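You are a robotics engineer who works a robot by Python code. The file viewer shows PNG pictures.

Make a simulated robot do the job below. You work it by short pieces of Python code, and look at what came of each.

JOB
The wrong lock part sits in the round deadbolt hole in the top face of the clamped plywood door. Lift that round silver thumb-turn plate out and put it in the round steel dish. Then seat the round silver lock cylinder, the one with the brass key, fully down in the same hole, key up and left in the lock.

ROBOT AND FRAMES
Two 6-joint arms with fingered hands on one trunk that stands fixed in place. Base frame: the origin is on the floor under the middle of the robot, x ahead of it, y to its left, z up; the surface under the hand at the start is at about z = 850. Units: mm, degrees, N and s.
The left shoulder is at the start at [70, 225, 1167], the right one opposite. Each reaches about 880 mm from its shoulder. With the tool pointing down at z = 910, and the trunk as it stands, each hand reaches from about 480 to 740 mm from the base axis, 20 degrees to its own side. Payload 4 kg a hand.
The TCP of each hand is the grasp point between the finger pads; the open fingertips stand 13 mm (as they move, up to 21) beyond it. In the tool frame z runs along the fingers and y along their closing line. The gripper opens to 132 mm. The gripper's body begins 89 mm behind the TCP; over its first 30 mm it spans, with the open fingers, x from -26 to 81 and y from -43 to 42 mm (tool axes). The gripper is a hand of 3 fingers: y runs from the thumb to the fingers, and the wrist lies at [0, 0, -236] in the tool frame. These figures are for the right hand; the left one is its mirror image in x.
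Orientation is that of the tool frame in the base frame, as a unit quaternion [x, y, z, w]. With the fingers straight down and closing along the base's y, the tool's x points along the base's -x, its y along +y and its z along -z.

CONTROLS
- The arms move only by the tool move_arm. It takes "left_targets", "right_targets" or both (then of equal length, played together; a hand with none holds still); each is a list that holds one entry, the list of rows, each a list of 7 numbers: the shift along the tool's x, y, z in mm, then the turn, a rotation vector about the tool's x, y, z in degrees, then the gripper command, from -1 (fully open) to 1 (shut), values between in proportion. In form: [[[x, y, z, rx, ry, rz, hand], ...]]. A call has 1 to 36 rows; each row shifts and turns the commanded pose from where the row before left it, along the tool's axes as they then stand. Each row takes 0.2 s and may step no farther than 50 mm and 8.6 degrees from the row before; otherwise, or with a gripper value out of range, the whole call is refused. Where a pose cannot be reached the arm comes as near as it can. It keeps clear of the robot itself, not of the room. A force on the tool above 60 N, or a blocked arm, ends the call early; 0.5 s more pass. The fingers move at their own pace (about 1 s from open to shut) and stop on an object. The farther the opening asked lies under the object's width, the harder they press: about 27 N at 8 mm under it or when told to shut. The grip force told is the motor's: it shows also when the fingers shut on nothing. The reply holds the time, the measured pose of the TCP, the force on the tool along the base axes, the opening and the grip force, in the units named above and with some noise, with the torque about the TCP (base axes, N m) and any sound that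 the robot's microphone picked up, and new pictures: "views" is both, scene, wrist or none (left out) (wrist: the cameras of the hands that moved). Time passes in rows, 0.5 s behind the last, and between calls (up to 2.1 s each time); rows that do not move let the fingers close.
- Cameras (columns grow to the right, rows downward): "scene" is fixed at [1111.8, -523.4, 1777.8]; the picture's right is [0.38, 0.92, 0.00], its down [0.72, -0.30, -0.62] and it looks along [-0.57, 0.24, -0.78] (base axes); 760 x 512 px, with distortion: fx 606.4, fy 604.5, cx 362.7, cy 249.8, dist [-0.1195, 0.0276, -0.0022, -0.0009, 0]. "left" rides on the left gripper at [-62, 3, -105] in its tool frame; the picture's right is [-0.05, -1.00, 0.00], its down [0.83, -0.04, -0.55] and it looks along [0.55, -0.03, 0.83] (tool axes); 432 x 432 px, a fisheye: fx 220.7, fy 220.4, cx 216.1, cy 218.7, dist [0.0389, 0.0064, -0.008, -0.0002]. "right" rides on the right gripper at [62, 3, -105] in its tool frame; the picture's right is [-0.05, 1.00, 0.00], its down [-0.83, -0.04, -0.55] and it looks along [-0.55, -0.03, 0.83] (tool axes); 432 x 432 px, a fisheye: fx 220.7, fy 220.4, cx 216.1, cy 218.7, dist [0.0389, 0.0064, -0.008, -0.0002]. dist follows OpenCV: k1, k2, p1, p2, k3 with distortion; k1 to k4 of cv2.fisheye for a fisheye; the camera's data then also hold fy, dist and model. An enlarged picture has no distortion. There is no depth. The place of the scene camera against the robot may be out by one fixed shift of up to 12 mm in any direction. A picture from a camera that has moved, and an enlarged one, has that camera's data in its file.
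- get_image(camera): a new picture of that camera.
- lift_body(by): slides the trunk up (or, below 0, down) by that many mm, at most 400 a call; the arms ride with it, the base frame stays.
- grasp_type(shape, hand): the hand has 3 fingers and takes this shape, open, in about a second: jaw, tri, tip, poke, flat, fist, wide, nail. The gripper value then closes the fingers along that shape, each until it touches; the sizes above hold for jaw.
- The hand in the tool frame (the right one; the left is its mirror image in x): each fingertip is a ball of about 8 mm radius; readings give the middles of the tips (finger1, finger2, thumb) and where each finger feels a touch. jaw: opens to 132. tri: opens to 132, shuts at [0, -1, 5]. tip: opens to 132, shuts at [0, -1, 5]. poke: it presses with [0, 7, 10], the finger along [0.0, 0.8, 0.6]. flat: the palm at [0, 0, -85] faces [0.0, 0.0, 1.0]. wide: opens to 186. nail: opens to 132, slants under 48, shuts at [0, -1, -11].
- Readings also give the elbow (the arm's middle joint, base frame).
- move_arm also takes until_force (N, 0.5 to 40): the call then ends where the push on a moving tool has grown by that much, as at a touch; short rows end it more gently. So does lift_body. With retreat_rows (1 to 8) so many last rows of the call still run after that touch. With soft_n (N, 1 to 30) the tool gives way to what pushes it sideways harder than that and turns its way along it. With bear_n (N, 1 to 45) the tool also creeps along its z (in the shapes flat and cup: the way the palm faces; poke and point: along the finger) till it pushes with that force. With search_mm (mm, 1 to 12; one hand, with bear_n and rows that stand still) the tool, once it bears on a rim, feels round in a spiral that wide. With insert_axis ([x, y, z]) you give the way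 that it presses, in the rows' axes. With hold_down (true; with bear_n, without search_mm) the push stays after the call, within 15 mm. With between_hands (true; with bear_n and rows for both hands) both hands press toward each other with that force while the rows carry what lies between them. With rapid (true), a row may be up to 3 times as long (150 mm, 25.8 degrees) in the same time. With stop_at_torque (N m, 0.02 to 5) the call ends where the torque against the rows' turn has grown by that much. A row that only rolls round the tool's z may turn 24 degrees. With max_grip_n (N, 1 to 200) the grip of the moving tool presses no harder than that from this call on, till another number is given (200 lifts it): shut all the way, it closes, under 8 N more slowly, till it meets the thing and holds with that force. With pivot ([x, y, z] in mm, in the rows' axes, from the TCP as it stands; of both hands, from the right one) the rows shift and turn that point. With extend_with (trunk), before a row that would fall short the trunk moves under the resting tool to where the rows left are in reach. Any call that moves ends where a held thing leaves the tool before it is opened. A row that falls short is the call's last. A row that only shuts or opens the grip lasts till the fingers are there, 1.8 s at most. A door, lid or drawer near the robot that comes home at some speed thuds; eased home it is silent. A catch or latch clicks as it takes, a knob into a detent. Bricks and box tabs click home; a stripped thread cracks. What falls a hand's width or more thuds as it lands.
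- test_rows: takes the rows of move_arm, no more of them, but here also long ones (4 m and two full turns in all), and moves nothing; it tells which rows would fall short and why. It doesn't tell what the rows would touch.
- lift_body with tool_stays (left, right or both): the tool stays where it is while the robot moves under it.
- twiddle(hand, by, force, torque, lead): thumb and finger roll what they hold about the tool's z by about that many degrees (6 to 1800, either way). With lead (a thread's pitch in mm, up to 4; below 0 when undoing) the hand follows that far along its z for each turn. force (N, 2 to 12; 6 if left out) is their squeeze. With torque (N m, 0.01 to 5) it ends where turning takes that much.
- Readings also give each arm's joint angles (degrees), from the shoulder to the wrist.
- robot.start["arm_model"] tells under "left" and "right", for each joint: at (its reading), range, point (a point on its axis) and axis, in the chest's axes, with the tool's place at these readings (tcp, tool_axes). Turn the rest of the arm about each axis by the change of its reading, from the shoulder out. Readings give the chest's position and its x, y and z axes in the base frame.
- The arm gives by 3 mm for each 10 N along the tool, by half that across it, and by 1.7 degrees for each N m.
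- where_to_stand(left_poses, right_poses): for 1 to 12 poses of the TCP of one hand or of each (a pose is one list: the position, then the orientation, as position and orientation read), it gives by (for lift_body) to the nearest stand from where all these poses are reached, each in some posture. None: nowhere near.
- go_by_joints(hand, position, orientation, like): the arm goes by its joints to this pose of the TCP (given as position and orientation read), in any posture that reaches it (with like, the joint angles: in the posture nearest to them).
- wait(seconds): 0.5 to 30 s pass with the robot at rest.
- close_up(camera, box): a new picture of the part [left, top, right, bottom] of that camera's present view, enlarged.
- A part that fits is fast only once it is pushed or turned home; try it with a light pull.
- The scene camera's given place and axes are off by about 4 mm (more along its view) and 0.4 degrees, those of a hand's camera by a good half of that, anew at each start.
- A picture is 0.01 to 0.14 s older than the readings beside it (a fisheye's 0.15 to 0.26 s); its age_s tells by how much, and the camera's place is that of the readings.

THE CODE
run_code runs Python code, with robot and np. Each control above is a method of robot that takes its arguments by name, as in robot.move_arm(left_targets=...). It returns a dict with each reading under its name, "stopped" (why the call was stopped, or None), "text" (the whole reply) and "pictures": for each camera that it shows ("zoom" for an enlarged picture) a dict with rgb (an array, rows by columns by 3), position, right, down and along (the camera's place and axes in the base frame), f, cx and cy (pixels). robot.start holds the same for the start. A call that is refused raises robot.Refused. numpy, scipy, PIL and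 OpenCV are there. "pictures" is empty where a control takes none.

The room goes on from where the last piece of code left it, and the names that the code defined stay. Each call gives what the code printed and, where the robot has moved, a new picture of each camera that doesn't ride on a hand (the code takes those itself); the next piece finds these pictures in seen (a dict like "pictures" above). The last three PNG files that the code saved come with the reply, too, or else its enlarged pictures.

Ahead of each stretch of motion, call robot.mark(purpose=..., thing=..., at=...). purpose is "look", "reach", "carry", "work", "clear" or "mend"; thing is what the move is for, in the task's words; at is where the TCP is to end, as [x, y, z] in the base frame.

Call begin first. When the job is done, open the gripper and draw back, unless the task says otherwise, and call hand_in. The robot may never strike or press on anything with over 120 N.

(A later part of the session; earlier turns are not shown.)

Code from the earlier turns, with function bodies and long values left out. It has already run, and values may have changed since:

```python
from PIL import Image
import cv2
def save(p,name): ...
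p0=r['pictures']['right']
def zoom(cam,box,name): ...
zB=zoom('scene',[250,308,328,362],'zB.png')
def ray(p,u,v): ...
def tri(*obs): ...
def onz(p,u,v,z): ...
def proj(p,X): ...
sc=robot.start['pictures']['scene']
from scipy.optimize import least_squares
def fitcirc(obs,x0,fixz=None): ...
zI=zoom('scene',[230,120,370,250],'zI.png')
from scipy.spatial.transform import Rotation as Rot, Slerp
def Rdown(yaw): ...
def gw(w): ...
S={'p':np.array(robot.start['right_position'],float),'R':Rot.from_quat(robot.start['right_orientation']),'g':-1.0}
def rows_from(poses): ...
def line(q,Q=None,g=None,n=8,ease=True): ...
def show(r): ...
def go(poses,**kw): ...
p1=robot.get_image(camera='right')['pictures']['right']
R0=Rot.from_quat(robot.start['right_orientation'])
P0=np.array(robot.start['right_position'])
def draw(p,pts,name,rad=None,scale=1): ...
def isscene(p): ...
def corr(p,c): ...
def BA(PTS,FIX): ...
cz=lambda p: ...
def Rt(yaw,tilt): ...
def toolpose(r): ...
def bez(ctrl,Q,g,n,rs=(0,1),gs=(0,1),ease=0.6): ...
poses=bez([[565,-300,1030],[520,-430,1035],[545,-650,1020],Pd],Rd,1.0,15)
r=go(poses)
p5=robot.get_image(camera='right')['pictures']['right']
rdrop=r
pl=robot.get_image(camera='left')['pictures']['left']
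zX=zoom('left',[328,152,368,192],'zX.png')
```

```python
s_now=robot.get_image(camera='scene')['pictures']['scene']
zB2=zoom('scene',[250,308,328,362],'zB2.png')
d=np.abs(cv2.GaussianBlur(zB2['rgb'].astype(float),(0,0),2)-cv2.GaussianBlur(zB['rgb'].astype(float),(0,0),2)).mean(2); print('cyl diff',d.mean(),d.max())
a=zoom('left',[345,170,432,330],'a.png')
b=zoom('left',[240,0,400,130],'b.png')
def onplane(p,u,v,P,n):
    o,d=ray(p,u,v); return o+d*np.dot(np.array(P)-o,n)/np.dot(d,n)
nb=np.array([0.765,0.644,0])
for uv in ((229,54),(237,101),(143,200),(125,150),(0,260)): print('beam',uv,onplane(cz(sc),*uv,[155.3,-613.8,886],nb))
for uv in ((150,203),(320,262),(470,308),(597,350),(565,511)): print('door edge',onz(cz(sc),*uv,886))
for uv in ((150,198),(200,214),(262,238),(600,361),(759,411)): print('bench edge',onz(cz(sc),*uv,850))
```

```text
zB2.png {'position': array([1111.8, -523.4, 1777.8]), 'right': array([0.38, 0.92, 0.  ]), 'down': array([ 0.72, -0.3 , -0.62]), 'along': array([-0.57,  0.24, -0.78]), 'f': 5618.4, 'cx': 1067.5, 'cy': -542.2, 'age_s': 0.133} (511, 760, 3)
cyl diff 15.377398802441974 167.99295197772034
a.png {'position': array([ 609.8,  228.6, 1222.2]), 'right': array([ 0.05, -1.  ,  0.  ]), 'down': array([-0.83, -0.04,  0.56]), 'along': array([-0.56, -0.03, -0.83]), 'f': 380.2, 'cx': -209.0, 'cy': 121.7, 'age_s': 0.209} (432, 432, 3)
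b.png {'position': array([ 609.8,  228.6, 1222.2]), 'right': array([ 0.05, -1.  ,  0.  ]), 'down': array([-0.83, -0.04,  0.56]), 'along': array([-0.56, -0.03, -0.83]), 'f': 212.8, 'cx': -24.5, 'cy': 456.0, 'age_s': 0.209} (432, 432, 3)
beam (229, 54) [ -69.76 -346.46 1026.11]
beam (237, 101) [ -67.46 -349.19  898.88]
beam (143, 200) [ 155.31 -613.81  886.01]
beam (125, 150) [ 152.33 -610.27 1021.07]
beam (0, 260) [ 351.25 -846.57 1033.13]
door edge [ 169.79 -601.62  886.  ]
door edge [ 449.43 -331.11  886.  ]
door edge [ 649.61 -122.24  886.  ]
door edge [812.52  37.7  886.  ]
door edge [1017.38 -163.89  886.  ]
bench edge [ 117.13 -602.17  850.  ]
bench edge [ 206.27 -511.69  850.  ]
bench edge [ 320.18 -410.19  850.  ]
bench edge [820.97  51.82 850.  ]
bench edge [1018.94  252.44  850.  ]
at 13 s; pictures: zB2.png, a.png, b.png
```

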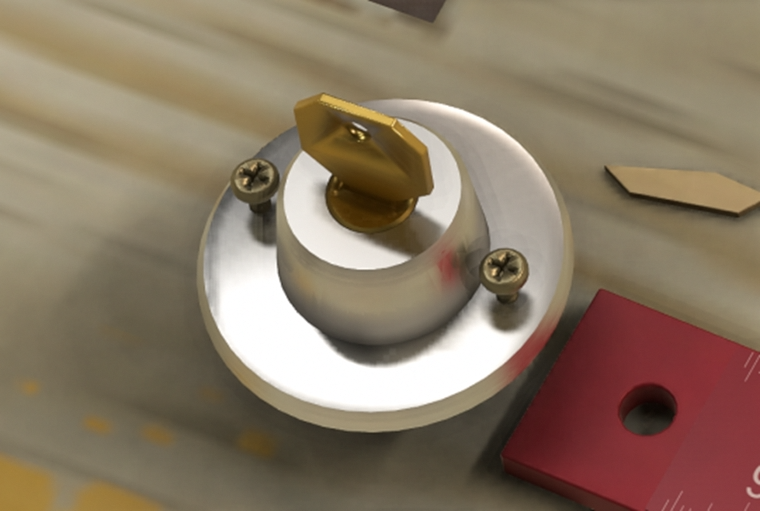

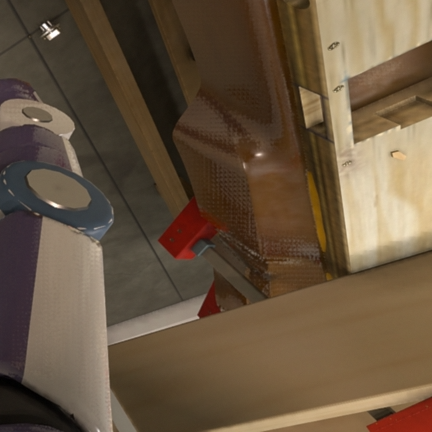

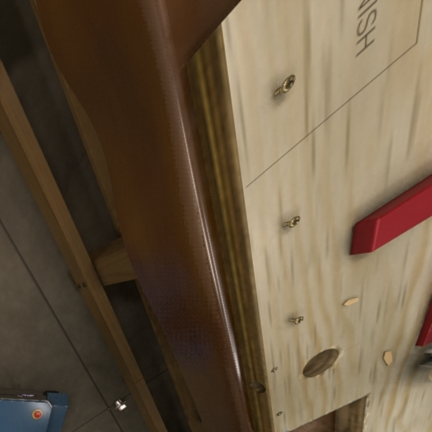

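```python
AM=robot.start['arm_model']['right']
IDX=[0,1,3,4,5,6]
def fk(q,chest,cax=None):
    # returns joint points, tcp, tool axes in the base frame
    cax=np.array([[0.9998,0,-0.0185],[0,1,0],[0.0185,0,0.9998]]) if cax is None else np.array(cax)
    Rm=np.eye(3); t=np.zeros(3); pts=[]
    for i in range(7):
        p=np.array(AM['point'][i]); pts.append(Rm@p+t)
        if i==2: continue
        a=np.array(AM['axis'][i]); a=a/np.linalg.norm(a)
        Ri=Rot.from_rotvec(a*np.radians(q[i]-AM['at'][i])).as_matrix()
        t=Rm@(p-Ri@p)+t; Rm=Rm@Ri
    tcp=Rm@np.array(AM['tcp'])+t; TA=Rm@np.array(AM['tool_axes']).T
    B=cax.T
    return np.array([B@p+chest for p in pts]),B@tcp+chest,B@TA
pts,tcp,TA=fk(r['right_joint angles'],np.array(r['chest position']),r['chest axes']); print(pts,tcp,r['right_position'],r['right_elbow'],Rot.from_matrix(TA).as_quat())
RNG=np.array(AM['range'])
def ik(P,Q,cz_,q0):
    chest=np.array([21.5,0,cz_])
    def res(x):
        q=np.zeros(7); q[IDX]=x; _,t,T=fk(q,chest)
        return np.r_[t-P,200*(Q.inv()*Rot.from_matrix(T)).as_rotvec()]
    x0=np.clip(np.array(q0)[IDX],RNG[IDX,0]+.01,RNG[IDX,1]-.01)
    s=least_squares(res,x0,bounds=(RNG[IDX,0],RNG[IDX,1])); q=np.zeros(7); q[IDX]=s.x
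    return q,np.linalg.norm(s.fun),fk(q,chest)[0]
print('clamp jaw',[onplane(pl,u,v,np.array([155.3,-613.8,886])-27*nb,nb) for u,v in ((388,275),(399,257),(405,268))])
# base of the robot and bench underside
for uv in ((205,150),(305,157),(286,244),(203,242)): print('base',[onz(pl,*uv,z) for z in (100,200,300)])
for uv in ((232,161),(291,164)): print('deck',tri((pl,*uv),(pl,*uv))[1] if False else [onz(pl,*uv,z) for z in (200,300)])
print('estop',tri((pl,278,176.5),(cz(p1),320,78)),tri((pl,278,176.5),(cz(p0),287,32)))
q=r['right_joint angles']
for P,yw in (([320,-250,1000],-90),([320,-250,900],-100),([320,-250,800],-100),([300,-250,700],-100)):
    q,e,pts=ik(np.array(P,float),Rt(yw,0),1165.5,q); print(P,q,round(e,1),'elbow',pts[3],'wrist',pts[5])
```

```text
[[  69.23 -154.1  1166.21]
 [  69.24 -224.1  1166.28]
 [  91.85 -303.84 1216.26]
 [ 171.89 -489.78 1320.57]
 [ 267.04 -535.47 1312.02]
 [ 470.04 -581.84 1255.22]
 [ 482.36 -583.04 1201.58]] [ 522.76 -586.93 1024.84] [543.1, -585.7, 1015.5] [172.0, -492.3, 1323.5] [ 0.07  0.99 -0.    0.11]
clamp jaw [array([  41.65, -520.73,  743.64]), array([  98.24, -587.94,  696.53]), array([  92.78, -581.45,  758.81])]
base [array([283.67, 268.75, 100.  ]), array([312.73, 265.17, 200.  ]), array([341.79, 261.59, 300.  ])]
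base [array([ 289.64, -277.09,  100.  ]), array([ 318.17, -232.03,  200.  ]), array([ 346.7 , -186.97,  300.  ])]
base [array([-328.58, -302.64,  100.  ]), array([-244.96, -255.3 ,  200.  ]), array([-161.34, -207.96,  300.  ])]
base [array([-333.43,  266.24,  100.  ]), array([-249.38,  262.88,  200.  ]), array([-165.33,  259.53,  300.  ])]
deck [array([264.04, 133.13, 200.  ]), array([297.87, 142.47, 300.  ])]
deck [array([ 273.16, -165.03,  200.  ]), array([ 306.09, -126.52,  300.  ])]
estop (array([224.51, -89.08, 260.89]), [0.69, 0.69]) (array([225.61, -87.63, 265.43]), [0.02, 0.02])
[320, -250, 1000] [170.    10.68   0.   138.4  -19.26 -36.93  14.49] 22.1 elbow [ 153.63 -284.87 1472.96] wrist [ 346.3  -244.53 1222.18]
[320, -250, 900] [154.98  17.56   0.   144.   -58.29 -18.76  59.32] 0.8 elbow [ 226.3  -322.37 1432.04] wrist [ 321.1  -250.18 1136.33]
[320, -250, 800] [ 131.43   13.76    0.    138.39 -130.22  -11.91  130.45] 0.0 elbow [ 323.83 -301.8  1350.94] wrist [ 319.98 -250.06 1036.39]
[300, -250, 700] [ 110.33   10.26    0.    128.63 -164.    -17.62  165.2 ] 9.2 elbow [ 377.17 -282.53 1248.33] wrist [ 308.8  -251.41  938.51]
at 13 s; pictures: none, as the robot has not moved
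```

```python
DATA=[(robot.start['right_joint angles'],robot.start['right_position']),([142.6,11.7,0.0,92.0,-11.8,-49.6,-134.3],[574,-293.3,972.3]),([139.1,19.5,0.0,99.8,-8.2,-30.7,-142.2],[573.4,-289.8,909.5]),([144.8,19.6,0.0,99.9,-9.6,-36.1,-140.3],[573.2,-289.8,953]),(r['right_joint angles'],r['right_position'])]
for q_,P in DATA:
    pts,t,T=fk(q_,np.array([21.5,0,1166])); f=pts[5]-pts[4]; f/=np.linalg.norm(f); e=np.array(P)-t; print(e,e@f,np.linalg.norm(e-f*(e@f)))
```

```text
[ 22.91  -0.03 -10.77] 25.117999312437284 3.149469776959492
[ 20.67   0.24 -12.24] 23.74356260762319 3.63059467155086
[ 18.89   0.13 -11.21] 20.685204164664622 7.375955094645519
[ 19.42   0.53 -11.68] 22.03196750295678 5.331299430229984
[20.45  1.98 -8.99] 21.179005066446692 7.37866155350339
at 13 s; pictures: none, as the robot has not moved
```

```python
OFFM=np.array([20.5,0.5,-11.0])
def ik2(P,Q,cz_,q0):
    q,e,pts=ik(np.array(P,float)-OFFM,Q,cz_,q0); pts=pts.copy(); pts[4:]+=OFFM; return q,e,pts
def edge(X): return (X[0]-X[1])
Ppark=np.array([370,-190,960.]); Rpark=Rt(-85,-5)
poses=bez([[470,-400,1030],[400,-250,1010],Ppark],Rpark,gw(96),14,gs=(0,0.6))
q=r['right_joint angles']
for P,Q,g in poses[1::2]:
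    q,e,pts=ik2(P,Q,1165.5,q); print(P,q,round(e,1),'elbow',pts[3],'wrist',pts[5])
rows=np.array(rows_from(poses)); print(np.linalg.norm(rows[:,:3],axis=1).max(),np.linalg.norm(rows[:,3:6],axis=1).max())
t=robot.test_rows(right_targets=[rows.tolist()])['text']; print(t)
```

```text
[ 528.95 -550.09 1017.88] [160.38  55.12   0.    83.25 -53.84 -63.88 -80.78] 0.0 elbow [ 159.31 -489.64 1329.64] wrist [ 486.31 -544.17 1250.32]
[ 505.56 -492.65 1019.95] [166.73  55.02   0.    95.82 -58.65 -65.31 -58.56] 0.0 elbow [ 140.78 -489.31 1339.06] wrist [ 471.3  -486.87 1253.78]
[ 475.16 -420.36 1018.98] [170.    50.16   0.   108.49 -56.86 -63.51 -34.49] 1.1 elbow [ 134.53 -472.71 1364.26] wrist [ 452.87 -416.73 1253.99]
[ 441.57 -343.38 1012.3 ] [170.    38.52   0.   119.55 -47.25 -55.27 -14.31] 2.8 elbow [ 142.45 -425.93 1409.3 ] wrist [ 431.8  -344.16 1247.47]
[ 409.7  -273.09  998.53] [169.81  23.31   0.   129.09 -31.12 -42.99  -3.43] 0.0 elbow [ 150.96 -352.7  1452.26] wrist [ 403.98 -282.2  1234.68]
[ 384.63 -219.89  979.  ] [168.15   5.41   0.   134.99  -2.65 -33.08 -10.56] 0.0 elbow [ 164.36 -255.5  1474.14] wrist [ 383.92 -235.82 1214.85]
[ 370. -190.  960.] [166.36  -7.56   0.   138.04  24.6  -30.86 -24.71] 0.0 elbow [ 173.6  -182.66 1469.71] wrist [ 371.71 -210.56 1195.49]
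42.138033062604606 7.476710697440017
every row is in reach
right fingertips at the last pose, as now bent (base frame): [[368.0, -179.0, 955.0], [370.0, -203.0, 953.0], [365.0, -192.0, 956.0]]
at 13 s; pictures: scene
```

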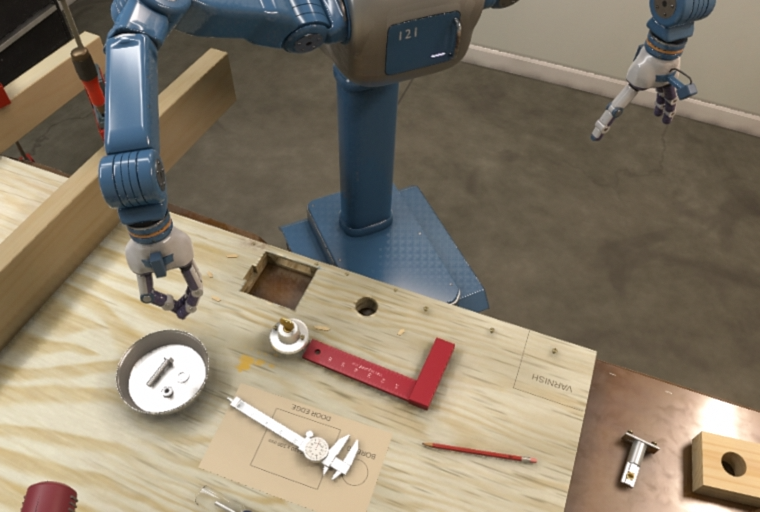

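```python
zDish=zoom('right',[85,105,240,235],'zDish.png')
zCyl=zoom('right',[315,125,390,200],'zCyl.png')
Ppark=np.array([365,-215,945.])
poses=bez([[470,-410,1030],[400,-270,1005],Ppark],Rpark,gw(96),14,gs=(0,0.6))
print(robot.test_rows(right_targets=[rows_from(poses)])['text'])
robot.mark(purpose='mend',thing='thumb-turn plate',at=[205,-642,30])
r=go(poses)
p6=robot.get_image(camera='right')['pictures']['right']; Image.fromarray(cv2.resize(p6['rgb'],None,fx=2,fy=2,interpolation=cv2.INTER_CUBIC)).save('r6.png')
print(proj(cz(p6),[205,-642,20]))
```

```text
zDish.png {'position': array([ 462.3, -574.4, 1103.9]), 'right': array([0.19, 0.98, 0.02]), 'down': array([ 0.69, -0.15,  0.71]), 'along': array([ 0.7 , -0.12, -0.7 ]), 'f': 509.4, 'cx': 371.6, 'cy': 356.2, 'age_s': 0.169} (432, 432, 3)
zCyl.png {'position': array([ 462.3, -574.4, 1103.9]), 'right': array([0.19, 0.98, 0.02]), 'down': array([ 0.69, -0.15,  0.71]), 'along': array([ 0.7 , -0.12, -0.7 ]), 'f': 765.1, 'cx': -365.5, 'cy': 465.4, 'age_s': 0.169} (432, 432, 3)
every row is in reach
right fingertips at the last pose, as now bent (base frame): [[363.0, -204.0, 940.0], [365.0, -228.0, 938.0], [360.0, -217.0, 941.0]]
stopped None | t 17.0
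  right_position [363.5, -215.8, 941.8]
  right_orientation [0.674, 0.738, 0.031, -0.032]
  right_contact_force [-0.3, 0.1, -0.1]
  right_wrist_torque [0.02, 0.0, 0.0]
  right_width 93.4
  right_finger_force 0.0
  right_fingertips [[11.8, 56.3, 4.1], [-12.1, 56.6, 4.6], [-0.6, -57.1, 4.6]]
  right_joint angles [163.2, 7.3, 0.0, 140.7, -5.0, -21.9, -2.7]
  * right joints allow a turn about the tool's z of [170.0, -160.0]
[[181.6  201.97]]
at 17 s; pictures: scene, zDish.png, zCyl.png, r6.png
```

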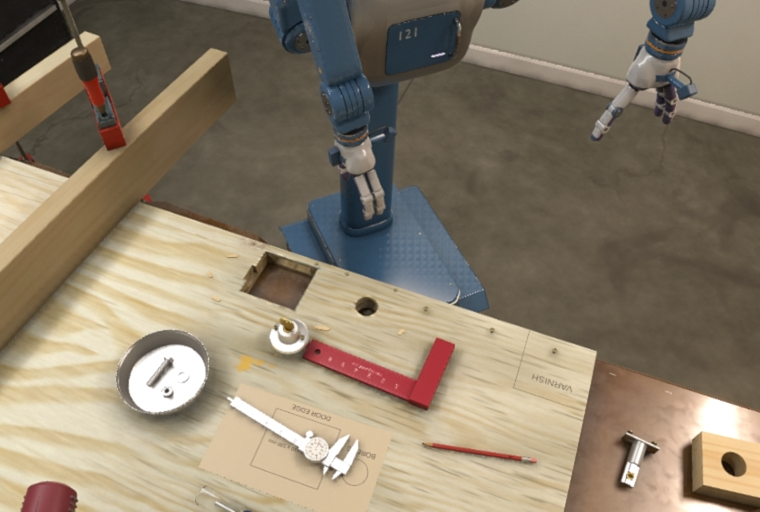

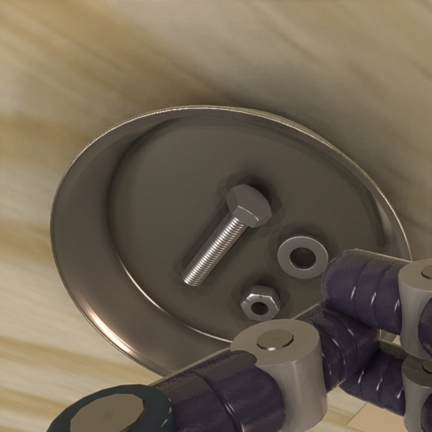

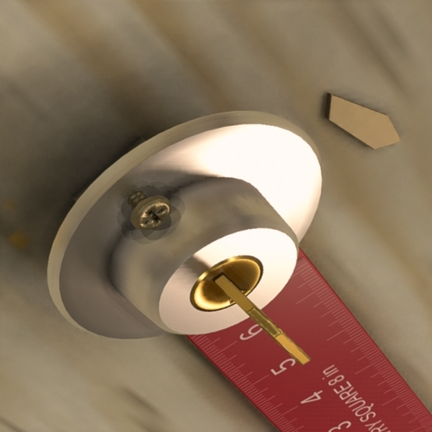

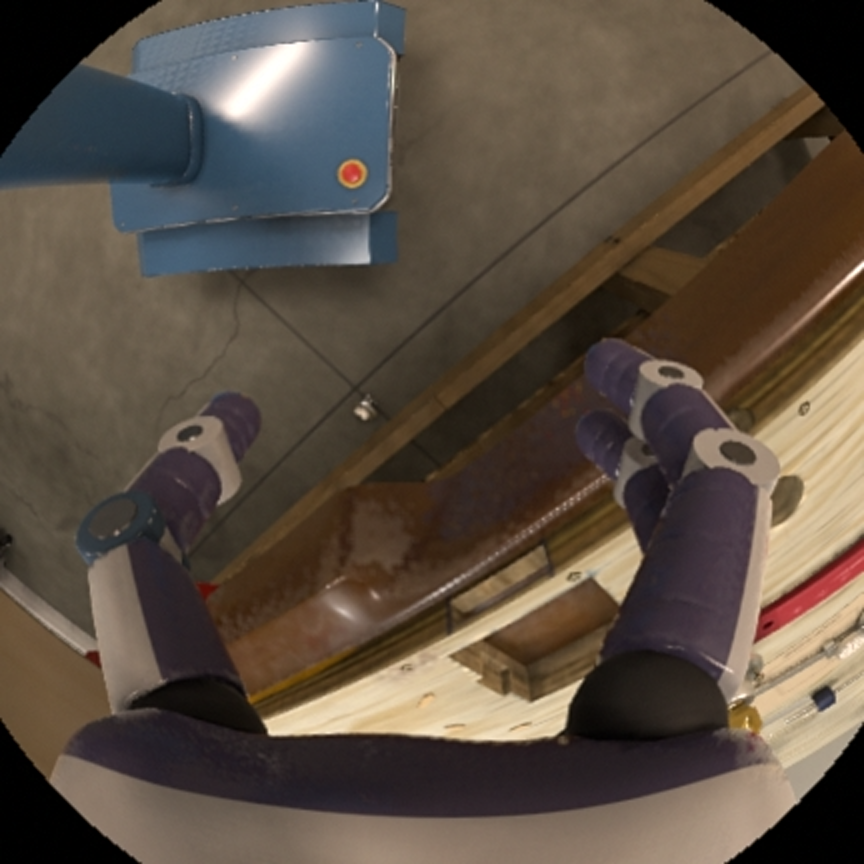

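```python
zZ=zoom('right',[162,184,202,224],'zZ.png')
a=zoom('right',[130,90,350,290],'a.png'); zRail=a
zHole=zoom('right',[365,225,425,285],'zHole.png')
```

```text
zZ.png {'position': array([ 360.4, -165.6, 1052.2]), 'right': array([ 1.  ,  0.04, -0.  ]), 'down': array([ 0.04, -0.88,  0.48]), 'along': array([ 0.02, -0.48, -0.88]), 'f': 1611.6, 'cx': 469.9, 'cy': 326.1, 'age_s': 0.168} (432, 432, 3)
a.png {'position': array([ 360.4, -165.6, 1052.2]), 'right': array([ 1.  ,  0.04, -0.  ]), 'down': array([ 0.04, -0.88,  0.48]), 'along': array([ 0.02, -0.48, -0.88]), 'f': 351.3, 'cx': 160.5, 'cy': 280.2, 'age_s': 0.168} (432, 432, 3)
zHole.png {'position': array([ 360.4, -165.6, 1052.2]), 'right': array([ 1.  ,  0.04, -0.  ]), 'down': array([ 0.04, -0.88,  0.48]), 'along': array([ 0.02, -0.48, -0.88]), 'f': 745.5, 'cx': -582.3, 'cy': 42.3, 'age_s': 0.168} (432, 432, 3)
at 17 s; pictures: zZ.png, a.png, zHole.png
```

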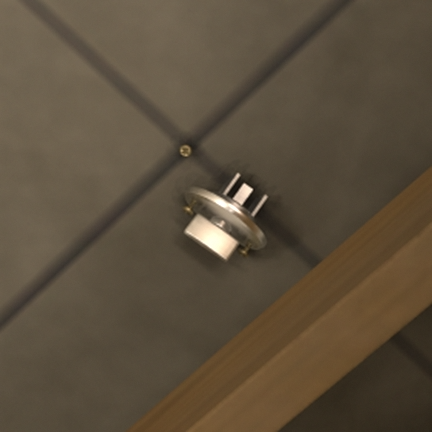

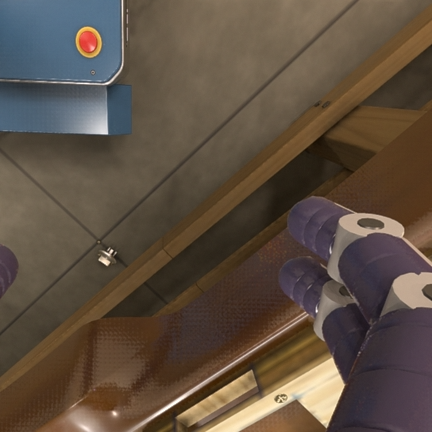

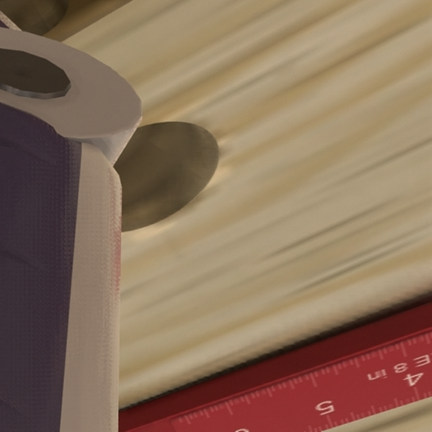

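```python
zSeam=zoom('right',[200,180,240,220],'zSeam.png')
zSlabL=zoom('left',[360,160,432,270],'zSlabL.png')
zSlabR=zoom('right',[90,220,260,370],'zSlabR.png')
R_=cz
for n,u,v in (('floor screw',(119,253),(185,151)),('screw1',(179,262),(187,211)),('screw2',(241,218),(244,253)),('post1',(161,210),(239,174)),('post2',(191,190),(266,196)),('tail',(175,202),(249,187)),('turn1',(198,267),(185,233)),('turn2',(241,237),(226,261))):
    print(n,tri((zX,*u),(R_(zZ),*v)))
```

```text
zSeam.png {'position': array([ 360.4, -165.6, 1052.2]), 'right': array([ 1.  ,  0.04, -0.  ]), 'down': array([ 0.04, -0.88,  0.48]), 'along': array([ 0.02, -0.48, -0.88]), 'f': 1611.6, 'cx': 186.8, 'cy': 354.6, 'age_s': 0.168} (432, 432, 3)
zSlabL.png {'position': array([ 609.7,  229. , 1222.1]), 'right': array([ 0.05, -1.  ,  0.  ]), 'down': array([-0.83, -0.04,  0.56]), 'along': array([-0.56, -0.03, -0.83]), 'f': 592.7, 'cx': -430.5, 'cy': 231.4, 'age_s': 0.207} (432, 432, 3)
zSlabR.png {'position': array([ 360.4, -165.6, 1052.2]), 'right': array([ 1.  ,  0.04, -0.  ]), 'down': array([ 0.04, -0.88,  0.48]), 'along': array([ 0.02, -0.48, -0.88]), 'f': 436.5, 'cx': 329.2, 'cy': 16.7, 'age_s': 0.168} (432, 432, 3)
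floor screw (array([ 173.67, -616.94,  -19.87]), [5.86, 5.86])
screw1 (array([ 177.5 , -652.21,    5.55]), [5.86, 5.86])
screw2 (array([ 218.95, -679.75,   14.42]), [5.35, 5.35])
post1 (array([ 213.95, -629.64,  -10.46]), [4.94, 4.94])
post2 (array([ 233.44, -643.21,   -4.67]), [5.21, 5.21])
tail (array([ 220.21, -640.78,  -13.73]), [5.21, 5.21])
turn1 (array([ 175.47, -667.84,    8.57]), [6.35, 6.35])
turn2 (array([ 206.  , -683.21,   20.06]), [6.25, 6.25])
at 17 s; pictures: zSeam.png, zSlabL.png, zSlabR.png
```

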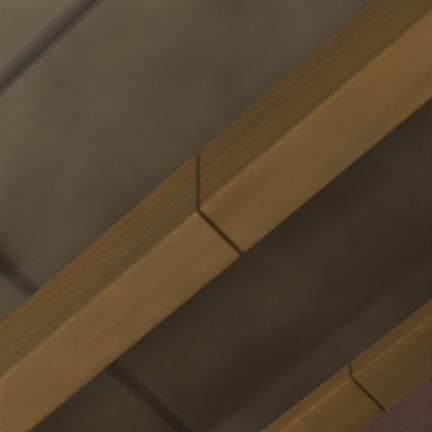

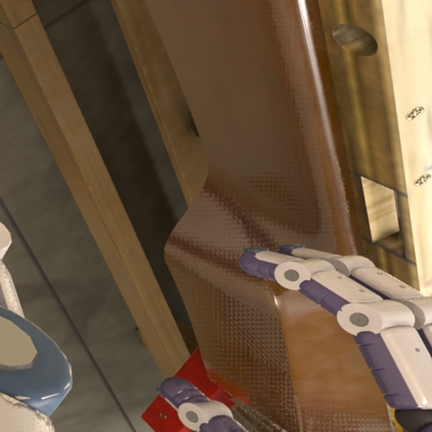

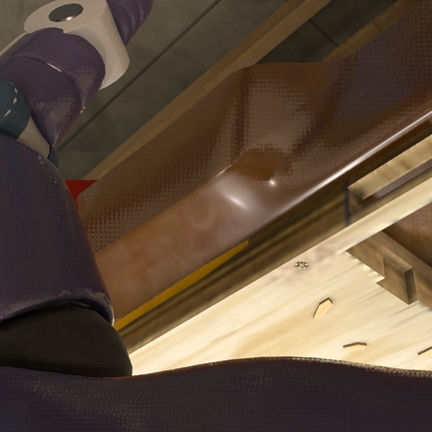

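```python
fs=onz(cz(zZ),185,151,1); print('floor screw',fs)
# turn the left camera a little so that it agrees on the floor screw
o,d=ray(zX,119,253); d2=fs-o; d2/=np.linalg.norm(d2); RL=Rot.align_vectors([d2],[d])[0]; print(RL.as_rotvec(degrees=True))
def cl(p):
    q=dict(p)
    for k in ('right','down','along'): q[k]=RL.apply(p[k])
    return q
F={}
for n,u,v in (('screw1',(179,262),(187,211)),('screw2',(241,218),(244,253)),('post1',(161,210),(239,174)),('post2',(191,190),(266,196)),('tail',(175,202),(249,187)),('turn1',(198,267),(185,233)),('turn2',(241,237),(226,261))):
    F[n],e=tri((cl(zX),*u),(cz(zZ),*v)); print(n,F[n],e)
for n,u,v in (('rail bot',(231,35),(199,156)),('rail top',(308,66),(200,210)),('rail back',(368,30),(244,253))):
    X,e=tri((cl(zX),*u),(cz(zSeam),*v)); print(n,X,e,edge(X))
for u,v in (((165,247),(243,69)),((208,178),(335,63))):
    X,e=tri((cl(zSlabL),*u),(cz(zSlabR),*v)); print('slab',X,e,edge(X))
for uv in ((370,218),(397,212),(397,262),(372,264),(143,275)):
    print('base',[onz(cz(p6),uv[0]/2,uv[1]/2,z) for z in (100,200)])
print(tri((cl(pl),305,157),(cz(p6),198.5,131)),tri((cl(pl),286,244),(cz(p6),71.5,137.5)))
```

```text
floor screw [ 181.97 -611.69    1.  ]
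[-0.37 -0.16  0.24]
screw1 [ 185.62 -646.64   25.55] [0.06, 0.06]
screw2 [ 226.01 -674.91   32.37] [0.68, 0.68]
post1 [ 221.26 -624.94    8.82] [0.97, 0.97]
post2 [ 240.24 -638.93   13.39] [0.75, 0.75]
tail [ 227.35 -636.18    5.15] [0.76, 0.76]
turn1 [ 183.57 -662.22   28.24] [0.37, 0.37]
turn2 [ 213.24 -678.31   37.94] [0.22, 0.22]
rail bot [ 386.33 -528.93  141.51] [0.66, 0.66] 915.2621375478052
rail top [ 386.84 -529.2   222.24] [0.17, 0.17] 916.041955841042
rail back [ 412.16 -550.77  229.95] [0.7, 0.7] 962.9267859074193
slab [ 299.37 -391.91  739.72] [0.12, 0.12] 691.2827373550385
slab [ 379.38 -379.99  742.78] [0.11, 0.11] 759.3710512592933
base [array([ 237.31, -177.56,  100.  ]), array([ 250.87, -176.12,  200.  ])]
base [array([ 292.97, -164.52,  100.  ]), array([ 300.68, -164.44,  200.  ])]
base [array([ 295.14, -270.52,  100.  ]), array([ 302.63, -259.32,  200.  ])]
base [array([ 242.12, -275.6 ,  100.  ]), array([ 255.17, -263.87,  200.  ])]
base [array([-321.29, -273.99,  100.  ]), array([-249.08, -262.42,  200.  ])]
(array([ 301.09, -268.42,  136.  ]), [3.78, 3.78]) (array([-238.74, -262.15,  208.07]), [3.77, 3.77])
at 17 s; pictures: none, as the robot has not moved
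```

```python
def Rfrom(z,xhint):
    z=np.array(z,float); z/=np.linalg.norm(z); x=np.array(xhint,float); x-=z*(x@z); x/=np.linalg.norm(x)
    return Rot.from_matrix(np.array([x,np.cross(z,x),z]).T)
def dirv(az,el): return np.array([np.cos(np.radians(el))*np.cos(np.radians(az)),np.cos(np.radians(el))*np.sin(np.radians(az)),np.sin(np.radians(el))])
for az,el in ((-148,40),(-152,45),(-155,50)):
  for sg in (1,-1):
    Q=Rfrom(-dirv(az,el),[0,0,sg]); P=np.array([210,-652,28.])
    w=robot.where_to_stand(right_poses=[[*P.tolist(),*Q.as_quat().tolist()]])
    print(az,el,sg,w['text'])
    for zs in (480,520):
        best=min((ik2(P,Q,zs,[60,55,0,45,j5,-60,j7]) for j5 in (-90,-30,30) for j7 in (-120,0,120)),key=lambda t:t[1]); print('   ',zs,best[0],round(best[1],1),best[2][3],best[2][5])
```

```text
-148 40 1 by: -700.0
    480 [107.45 102.77   0.    53.2   20.41 -69.29 -53.54] 0.0 [  10.14 -539.53  430.42] [  56.38 -747.9   179.94]
    520 [132.87 115.42   0.    41.68  -8.49 -71.26 -43.45] 0.0 [ -11.77 -516.28  404.22] [  56.38 -747.9   179.94]
-148 40 -1 by: -700.0
    480 [ 59.38  77.21   0.    53.19  72.9  -86.63 109.92] 0.0 [ 115.34 -539.54  418.38] [  56.48 -747.96  180.01]
    520 [ 35.52  64.57   0.    41.67  97.43 -95.04 112.69] 0.0 [ 125.29 -516.3   390.43] [  56.48 -747.95  180.  ]
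-152 45 1 by: None
    480 [  83.95   89.99    0.     58.38 -131.73   70.06  116.99] 8.1 [  66.05 -547.53  450.65] [  59.91 -738.94  186.48]
    520 [115.72 107.67   0.    54.57   9.53 -59.21 -47.58] 0.0 [  -5.96 -532.29  450.9 ] [  62.37 -730.41  195.15]
-152 45 -1 by: None
    480 [  83.97   89.99    0.     58.36 -131.75   70.07  -62.99] 8.1 [  66.06 -547.53  450.65] [  59.99 -739.01  186.53]
    520 [ 54.21  72.29   0.    54.51 -98.78  81.43 -70.36] 0.0 [ 131.25 -532.26  438.85] [  62.44 -730.54  195.15]
-155 50 1 by: -600.0
    480 [  85.03   89.99    0.     58.17 -133.57   67.1   120.45] 21.9 [  66.62 -547.53  450.6 ] [  65.31 -739.87  186.67]
    520 [ 91.44  92.92   0.    63.23  41.49 -55.8  -60.47] 0.0 [  53.47 -547.11  490.07] [  72.25 -716.15  209.08]
-155 50 -1 by: -600.0
    480 [  85.05   89.99    0.     58.15 -133.59   67.1   -59.52] 21.9 [  66.63 -547.53  450.6 ] [  65.4  -739.95  186.72]
    520 [  91.76   93.11    0.     63.17 -138.93   55.71  -60.25] 0.0 [  52.6  -547.05  489.95] [  72.32 -716.29  209.09]
at 17 s; pictures: scene
```

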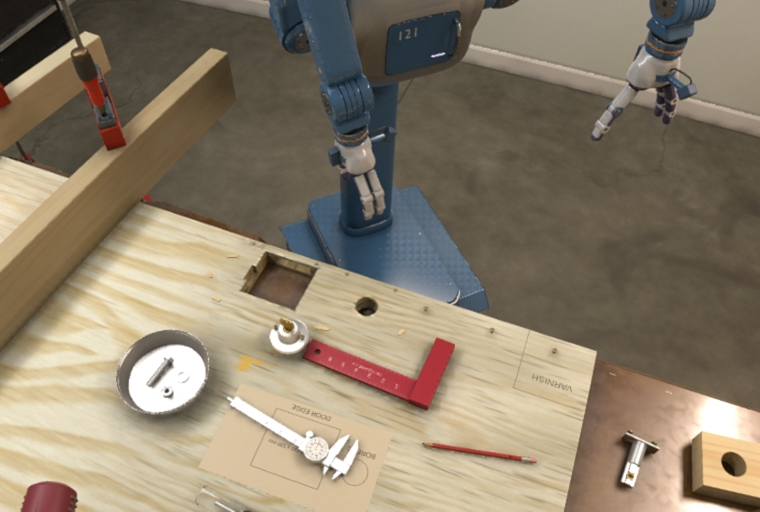

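```python
r=robot.lift_body(by=-400); show(r); print(r['chest position'],r['left_position'],r['right_elbow'],r['left_contact_force'])
S['p']=S['p']+[0,0,-400]
def big(p,name,s=2): Image.fromarray(cv2.resize(p['rgb'],None,fx=s,fy=s,interpolation=cv2.INTER_CUBIC)).save(name)
p7=robot.get_image(camera='right')['pictures']['right']; big(p7,'r7.png')
pl2=robot.get_image(camera='left')['pictures']['left']; big(pl2,'l2.png')
uv=proj(cz(p7),[208,-655,25])[0]; print(uv)
z7=zoom('right',[int(uv[0]-25),int(uv[1]-25),int(uv[0]+25),int(uv[1]+25)],'z7.png')
```

```text
stopped None | t 22.4
  right_position [362.8, -216.5, 542.3]
  right_orientation [0.674, 0.738, 0.031, -0.032]
  right_contact_force [1.0, -0.7, -0.4]
  right_wrist_torque [-0.04, -0.01, 0.0]
  right_width 93.4
  right_finger_force 0.2
  right_fingertips [[11.8, 56.3, 4.1], [-12.1, 56.6, 4.6], [-0.6, -57.1, 4.6]]
  right_joint angles [162.0, 7.2, 0.0, 139.2, -4.7, -22.2, -3.2]
[14.8, -0.9, 769.3] [545.4, 225.1, 718.2] [196.4, -265.6, 1065.2] [-0.7, -0.1, 0.5]
[167.4 251.7]
z7.png {'position': array([ 360.5, -165.8,  652.5]), 'right': array([ 1.  ,  0.04, -0.  ]), 'down': array([ 0.04, -0.88,  0.48]), 'along': array([ 0.02, -0.48, -0.88]), 'f': 1611.6, 'cx': 589.9, 'cy': -31.9, 'age_s': 0.184} (432, 432, 3)
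at 22 s; pictures: scene, r7.png, l2.png, z7.png
```

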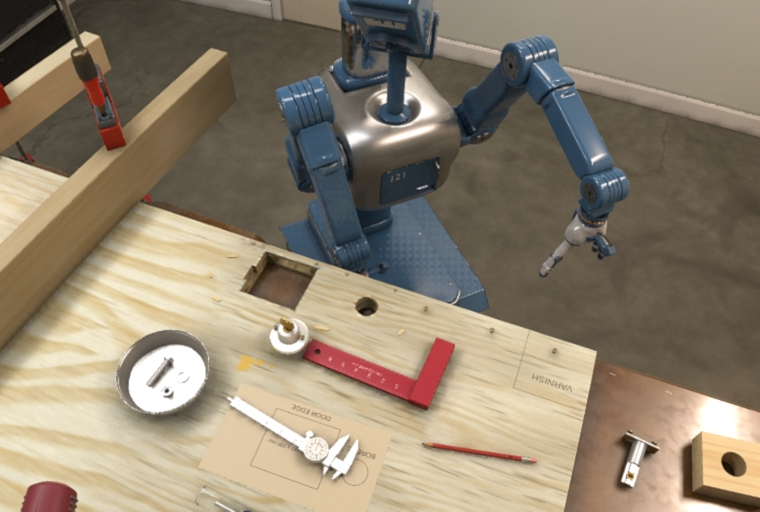

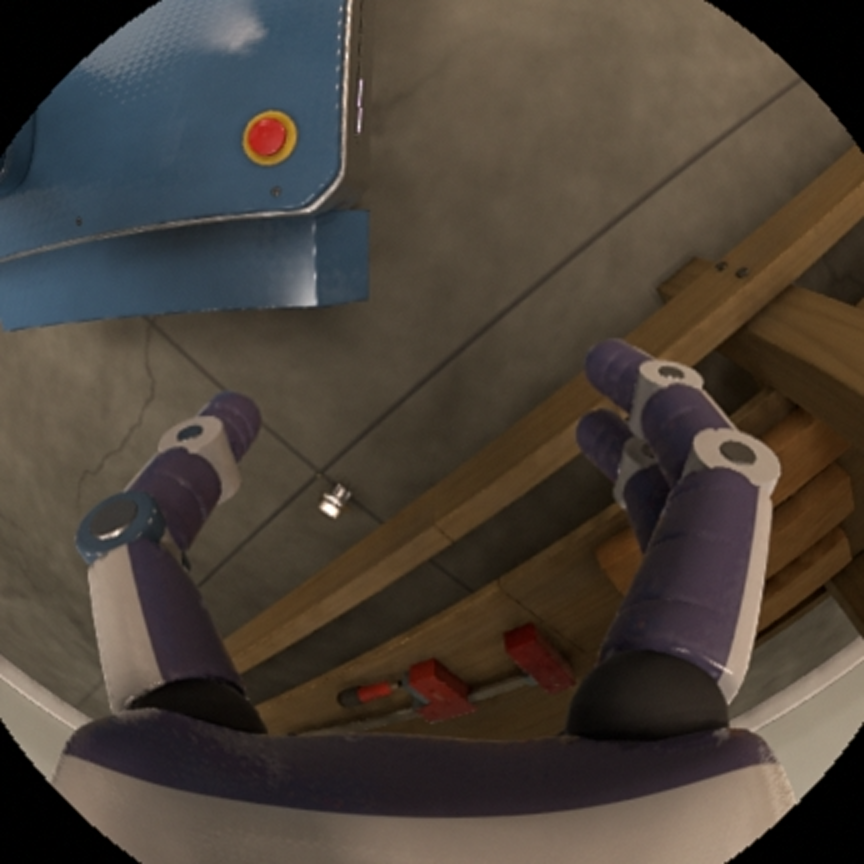

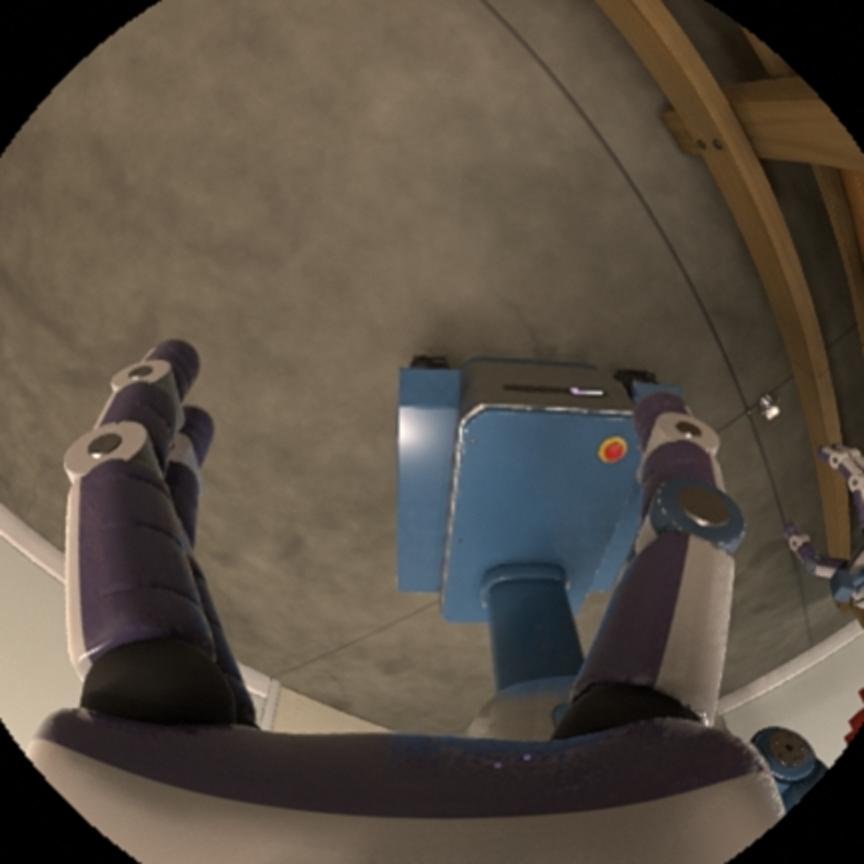

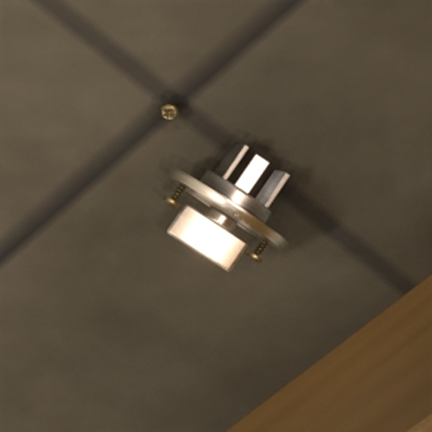

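```python
z7l=zoom('left',[364,184,404,224],'z7l.png')
def plate_pts(x,M):
    c=x[:3]; a=dirv(x[3],x[4]); h=np.cross([0,0,1],a); h/=np.linalg.norm(h); up=np.cross(a,h)
    e1=np.cos(np.radians(x[5]))*h+np.sin(np.radians(x[5]))*up; e2=np.cross(a,e1)
    return c+np.atleast_2d(M)@np.array([e1,e2,a])
OBS=[(z7,[-24.7,0,9],172,201),(z7,[24.7,0,9],256,257),(z7,[-17.3,3,22],167,233),(z7,[17.3,3,22],229,271),(z7,[-17.5,3,7],186,205),(z7,[17.5,3,7],246,244),
     (zZ,[-24.7,0,9],187,211),(zZ,[24.7,0,9],244,253),(zZ,[-17.3,3,22],185,233),(zZ,[17.3,3,22],226,261),(zZ,[-17.5,3,7],197,215),(zZ,[17.5,3,7],238,243)]
def fitplate(OBS,x0,extra=None):
    def res(x):
        out=[]
        for p,M,u,v in OBS:
            X=plate_pts(x,M)[0]; q=cz(p); d=np.dot(X-q['position'],q['along']); out+=list((proj(q,X)[0]-[u,v])*d/p['f'])
        if extra: out+=extra(x)
        return out
    s=least_squares(res,x0); return s.x,s.fun
def floorc(x): return [2*(x[2]-4.0*np.sin(np.radians(x[4]))-33*np.cos(np.radians(x[4]))), 30*np.dot(dirv(x[3],x[4]),ray(cz(z7),228,208)[1])]
xp,f=fitplate(OBS,[208,-655,28,-125,38,0],floorc); print(xp,f)
def overlay(p,x,name,s=2):
    im=cv2.resize(p['rgb'],None,fx=s,fy=s,interpolation=cv2.INTER_CUBIC); th=np.linspace(0,2*np.pi,60)
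    for rr,zz in ((32,0),(33,-4.7),(18.5,-12),(17,-31)):
        uv=(proj(cz(p),plate_pts(x,np.c_[rr*np.cos(th),rr*np.sin(th),zz+0*th]))+.5)*s-.5
        cv2.polylines(im,[np.int32(uv*16)],True,(0,255,0),1,cv2.LINE_AA,4)
    Image.fromarray(im).save(name)
overlay(z7,xp,'a.png'); overlay(zZ,xp,'b.png')
print('floor screw',onz(cz(z7),169,111,1),fs)
for uv in ((230,432),(432,277)): print('rail bottom edge',onplane(cz(z7),*uv,[916,0,0],np.array([1,-1,0])/2**.5))
print('seam',tri((cz(p7),217,261.5),(cz(zSeam),200,210),(cl(zX),308,66)))
```

```text
z7l.png {'position': array([607.4, 228.7, 823.1]), 'right': array([ 0.05, -1.  ,  0.  ]), 'down': array([-0.83, -0.04,  0.56]), 'along': array([-0.56, -0.03, -0.83]), 'f': 1317.3, 'cx': -1019.7, 'cy': 329.6, 'age_s': 0.223} (432, 432, 3)
[ 209.27 -651.95   28.54 -129.25   37.38    5.92] [ 0.62  0.59  1.57  0.18  1.83  0.6   1.27  0.94  1.42  1.07  1.93  1.18
 -1.96 -0.5  -1.23 -0.79 -1.4  -1.44 -1.45 -0.62 -1.36 -1.04 -1.23  0.04
 -0.22 -0.08]
floor screw [ 178.3  -611.87    1.  ] [ 181.97 -611.69    1.  ]
rail bottom edge [ 229.04 -686.96  136.06]
rail bottom edge [ 317.72 -598.28  134.57]
seam (array([ 385.  , -533.  ,  215.04]), [2.55, 2.21, 1.24])
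at 22 s; pictures: z7l.png, a.png, b.png
```

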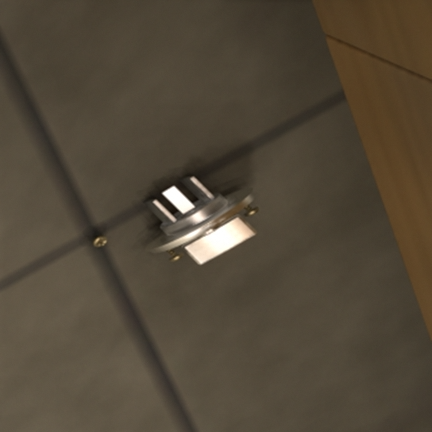

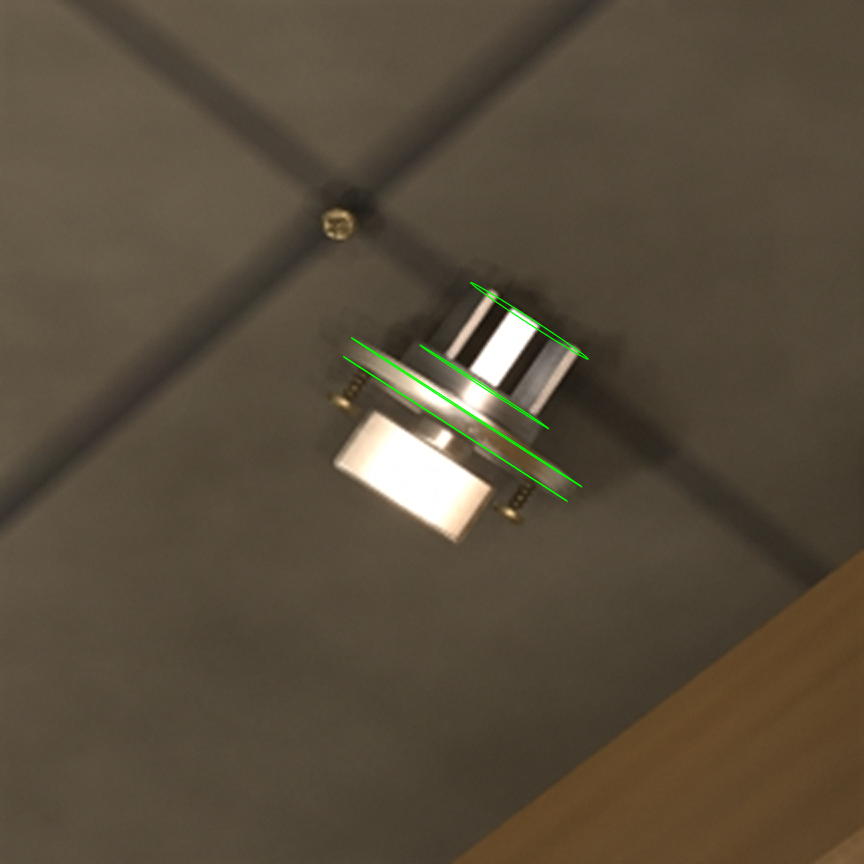

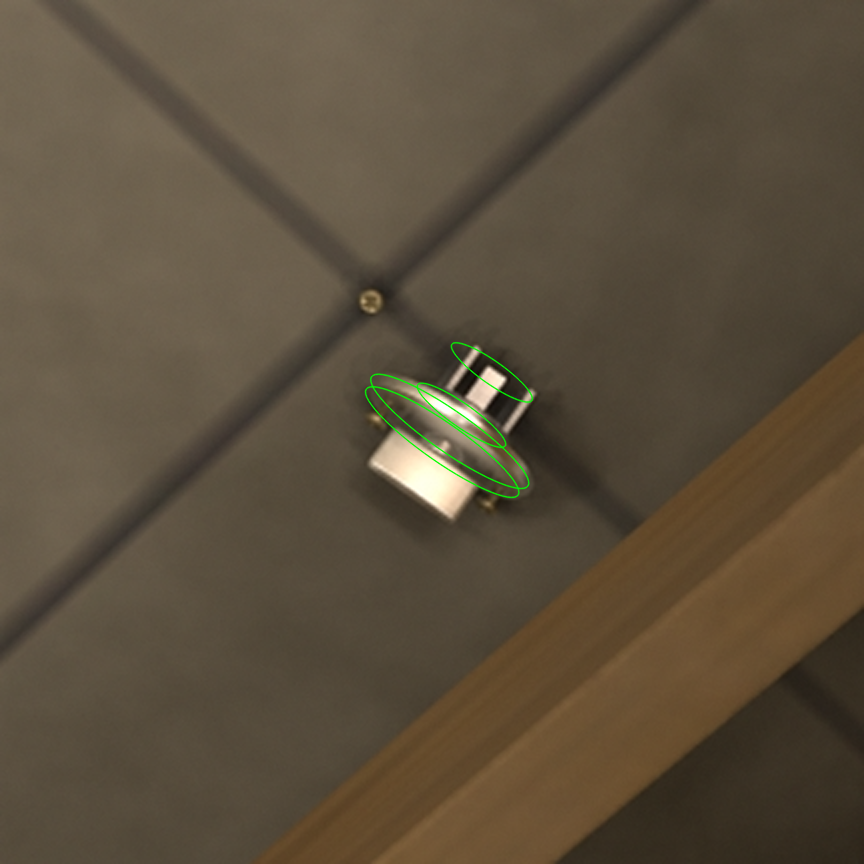

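```python
print(r['chest axes'])
D2=[(robot.start['right_joint angles'],robot.start['right_position'],robot.start['right_orientation'],robot.start['chest position'],robot.start['chest axes'],robot.start['right_elbow']),
([142.6,11.7,0.0,92.0,-11.8,-49.6,-134.3],[573.0,-293.0,972.5],[-0.379,0.925,0.003,0.0],[21.2,-0.4,1166.2],[[0.9998,0.0,-0.0189],[0.0,1.0,0.0001],[0.0189,-0.0001,0.9998]],[285.7,-288.8,1399.3])]
for x in (rdrop,r): D2.append((x['right_joint angles'],x['right_position'],x['right_orientation'],x['chest position'],x['chest axes'],x['right_elbow']))
for q_,P,o_,ch,ca,el_ in D2:
    pts,t,T=fk(q_,np.array(ch),ca); f=pts[5]-pts[4]; f/=np.linalg.norm(f); e=np.array(P)-t
    print('err',e,'forearm',f,'elbow err',np.array(el_)-pts[3],'rot',(Rot.from_quat(o_)*Rot.from_matrix(T).inv()).as_rotvec(degrees=True))
for uv in ((373,268),(365,205),(352,172),(392,262),(355,272),(195,180),(465,150),(222,45),(408,45)):
    print(uv,R0.inv().apply(onplane(cz(zI),*uv,P0,R0.apply([0,1,0]))-P0), R0.inv().apply(onplane(cz(zI),*uv,P0,R0.apply([1,0,0]))-P0))
print('foot',onz(cz(p7),330,145,30),onz(cz(p7),348,129,30),'bolt',tri((cz(p7),360.5,133.5),(cl(pl2),350,72.5)))
```

```text
[[0.9998, 0.0, -0.019], [0.0, 1.0, -0.0002], [0.019, 0.0002, 0.9998]]
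err [ 20.93  -0.43 -11.48] forearm [ 0.95  0.01 -0.31] elbow err [-0.68  0.2  -2.56] rot [ 0.04  0.97 -0.05]
err [ 20.04   0.92 -11.99] forearm [ 0.77  0.01 -0.63] elbow err [ 1.17  2.11 -0.06] rot [ 0.13  1.18 -0.12]
err [20.34  1.23 -9.34] forearm [ 0.94 -0.21 -0.26] elbow err [ 0.11 -2.52  2.93] rot [-0.02  1.23 -0.03]
err [18.55  1.41 -7.85] forearm [ 0.39  0.09 -0.92] elbow err [6.49 0.75 0.31] rot [ 0.06  1.05 -0.05]
(373, 268) [ -45.66   -0.   -104.48] [  0.    11.65 -57.45]
(365, 205) [ -45.55   -0.   -133.68] [  0.    11.62 -89.18]
(352, 172) [ -33.87   -0.   -138.38] [  -0.      8.46 -106.25]
(392, 262) [ -71.19    0.   -130.89] [  0.    19.04 -57.58]
(355, 272) [-19.53  -0.   -78.26] [  0.     4.76 -58.16]
(195, 180) [289.88   0.   143.97] [  -0.    -45.99 -122.89]
(465, 150) [-157.53    0.   -251.94] [  -0.     50.4  -101.21]
(222, 45) [153.96   0.   -47.57] [   0.    -28.85 -175.7 ]
(408, 45) [-114.18    0.   -253.84] [  -0.     33.26 -154.83]
foot [ 711.66 -241.97   30.  ] [ 765.01 -183.71   30.  ] bolt (array([ 722.52, -182.55,  154.31]), [2.82, 2.82])
at 22 s; pictures: none, as the robot has not moved
```

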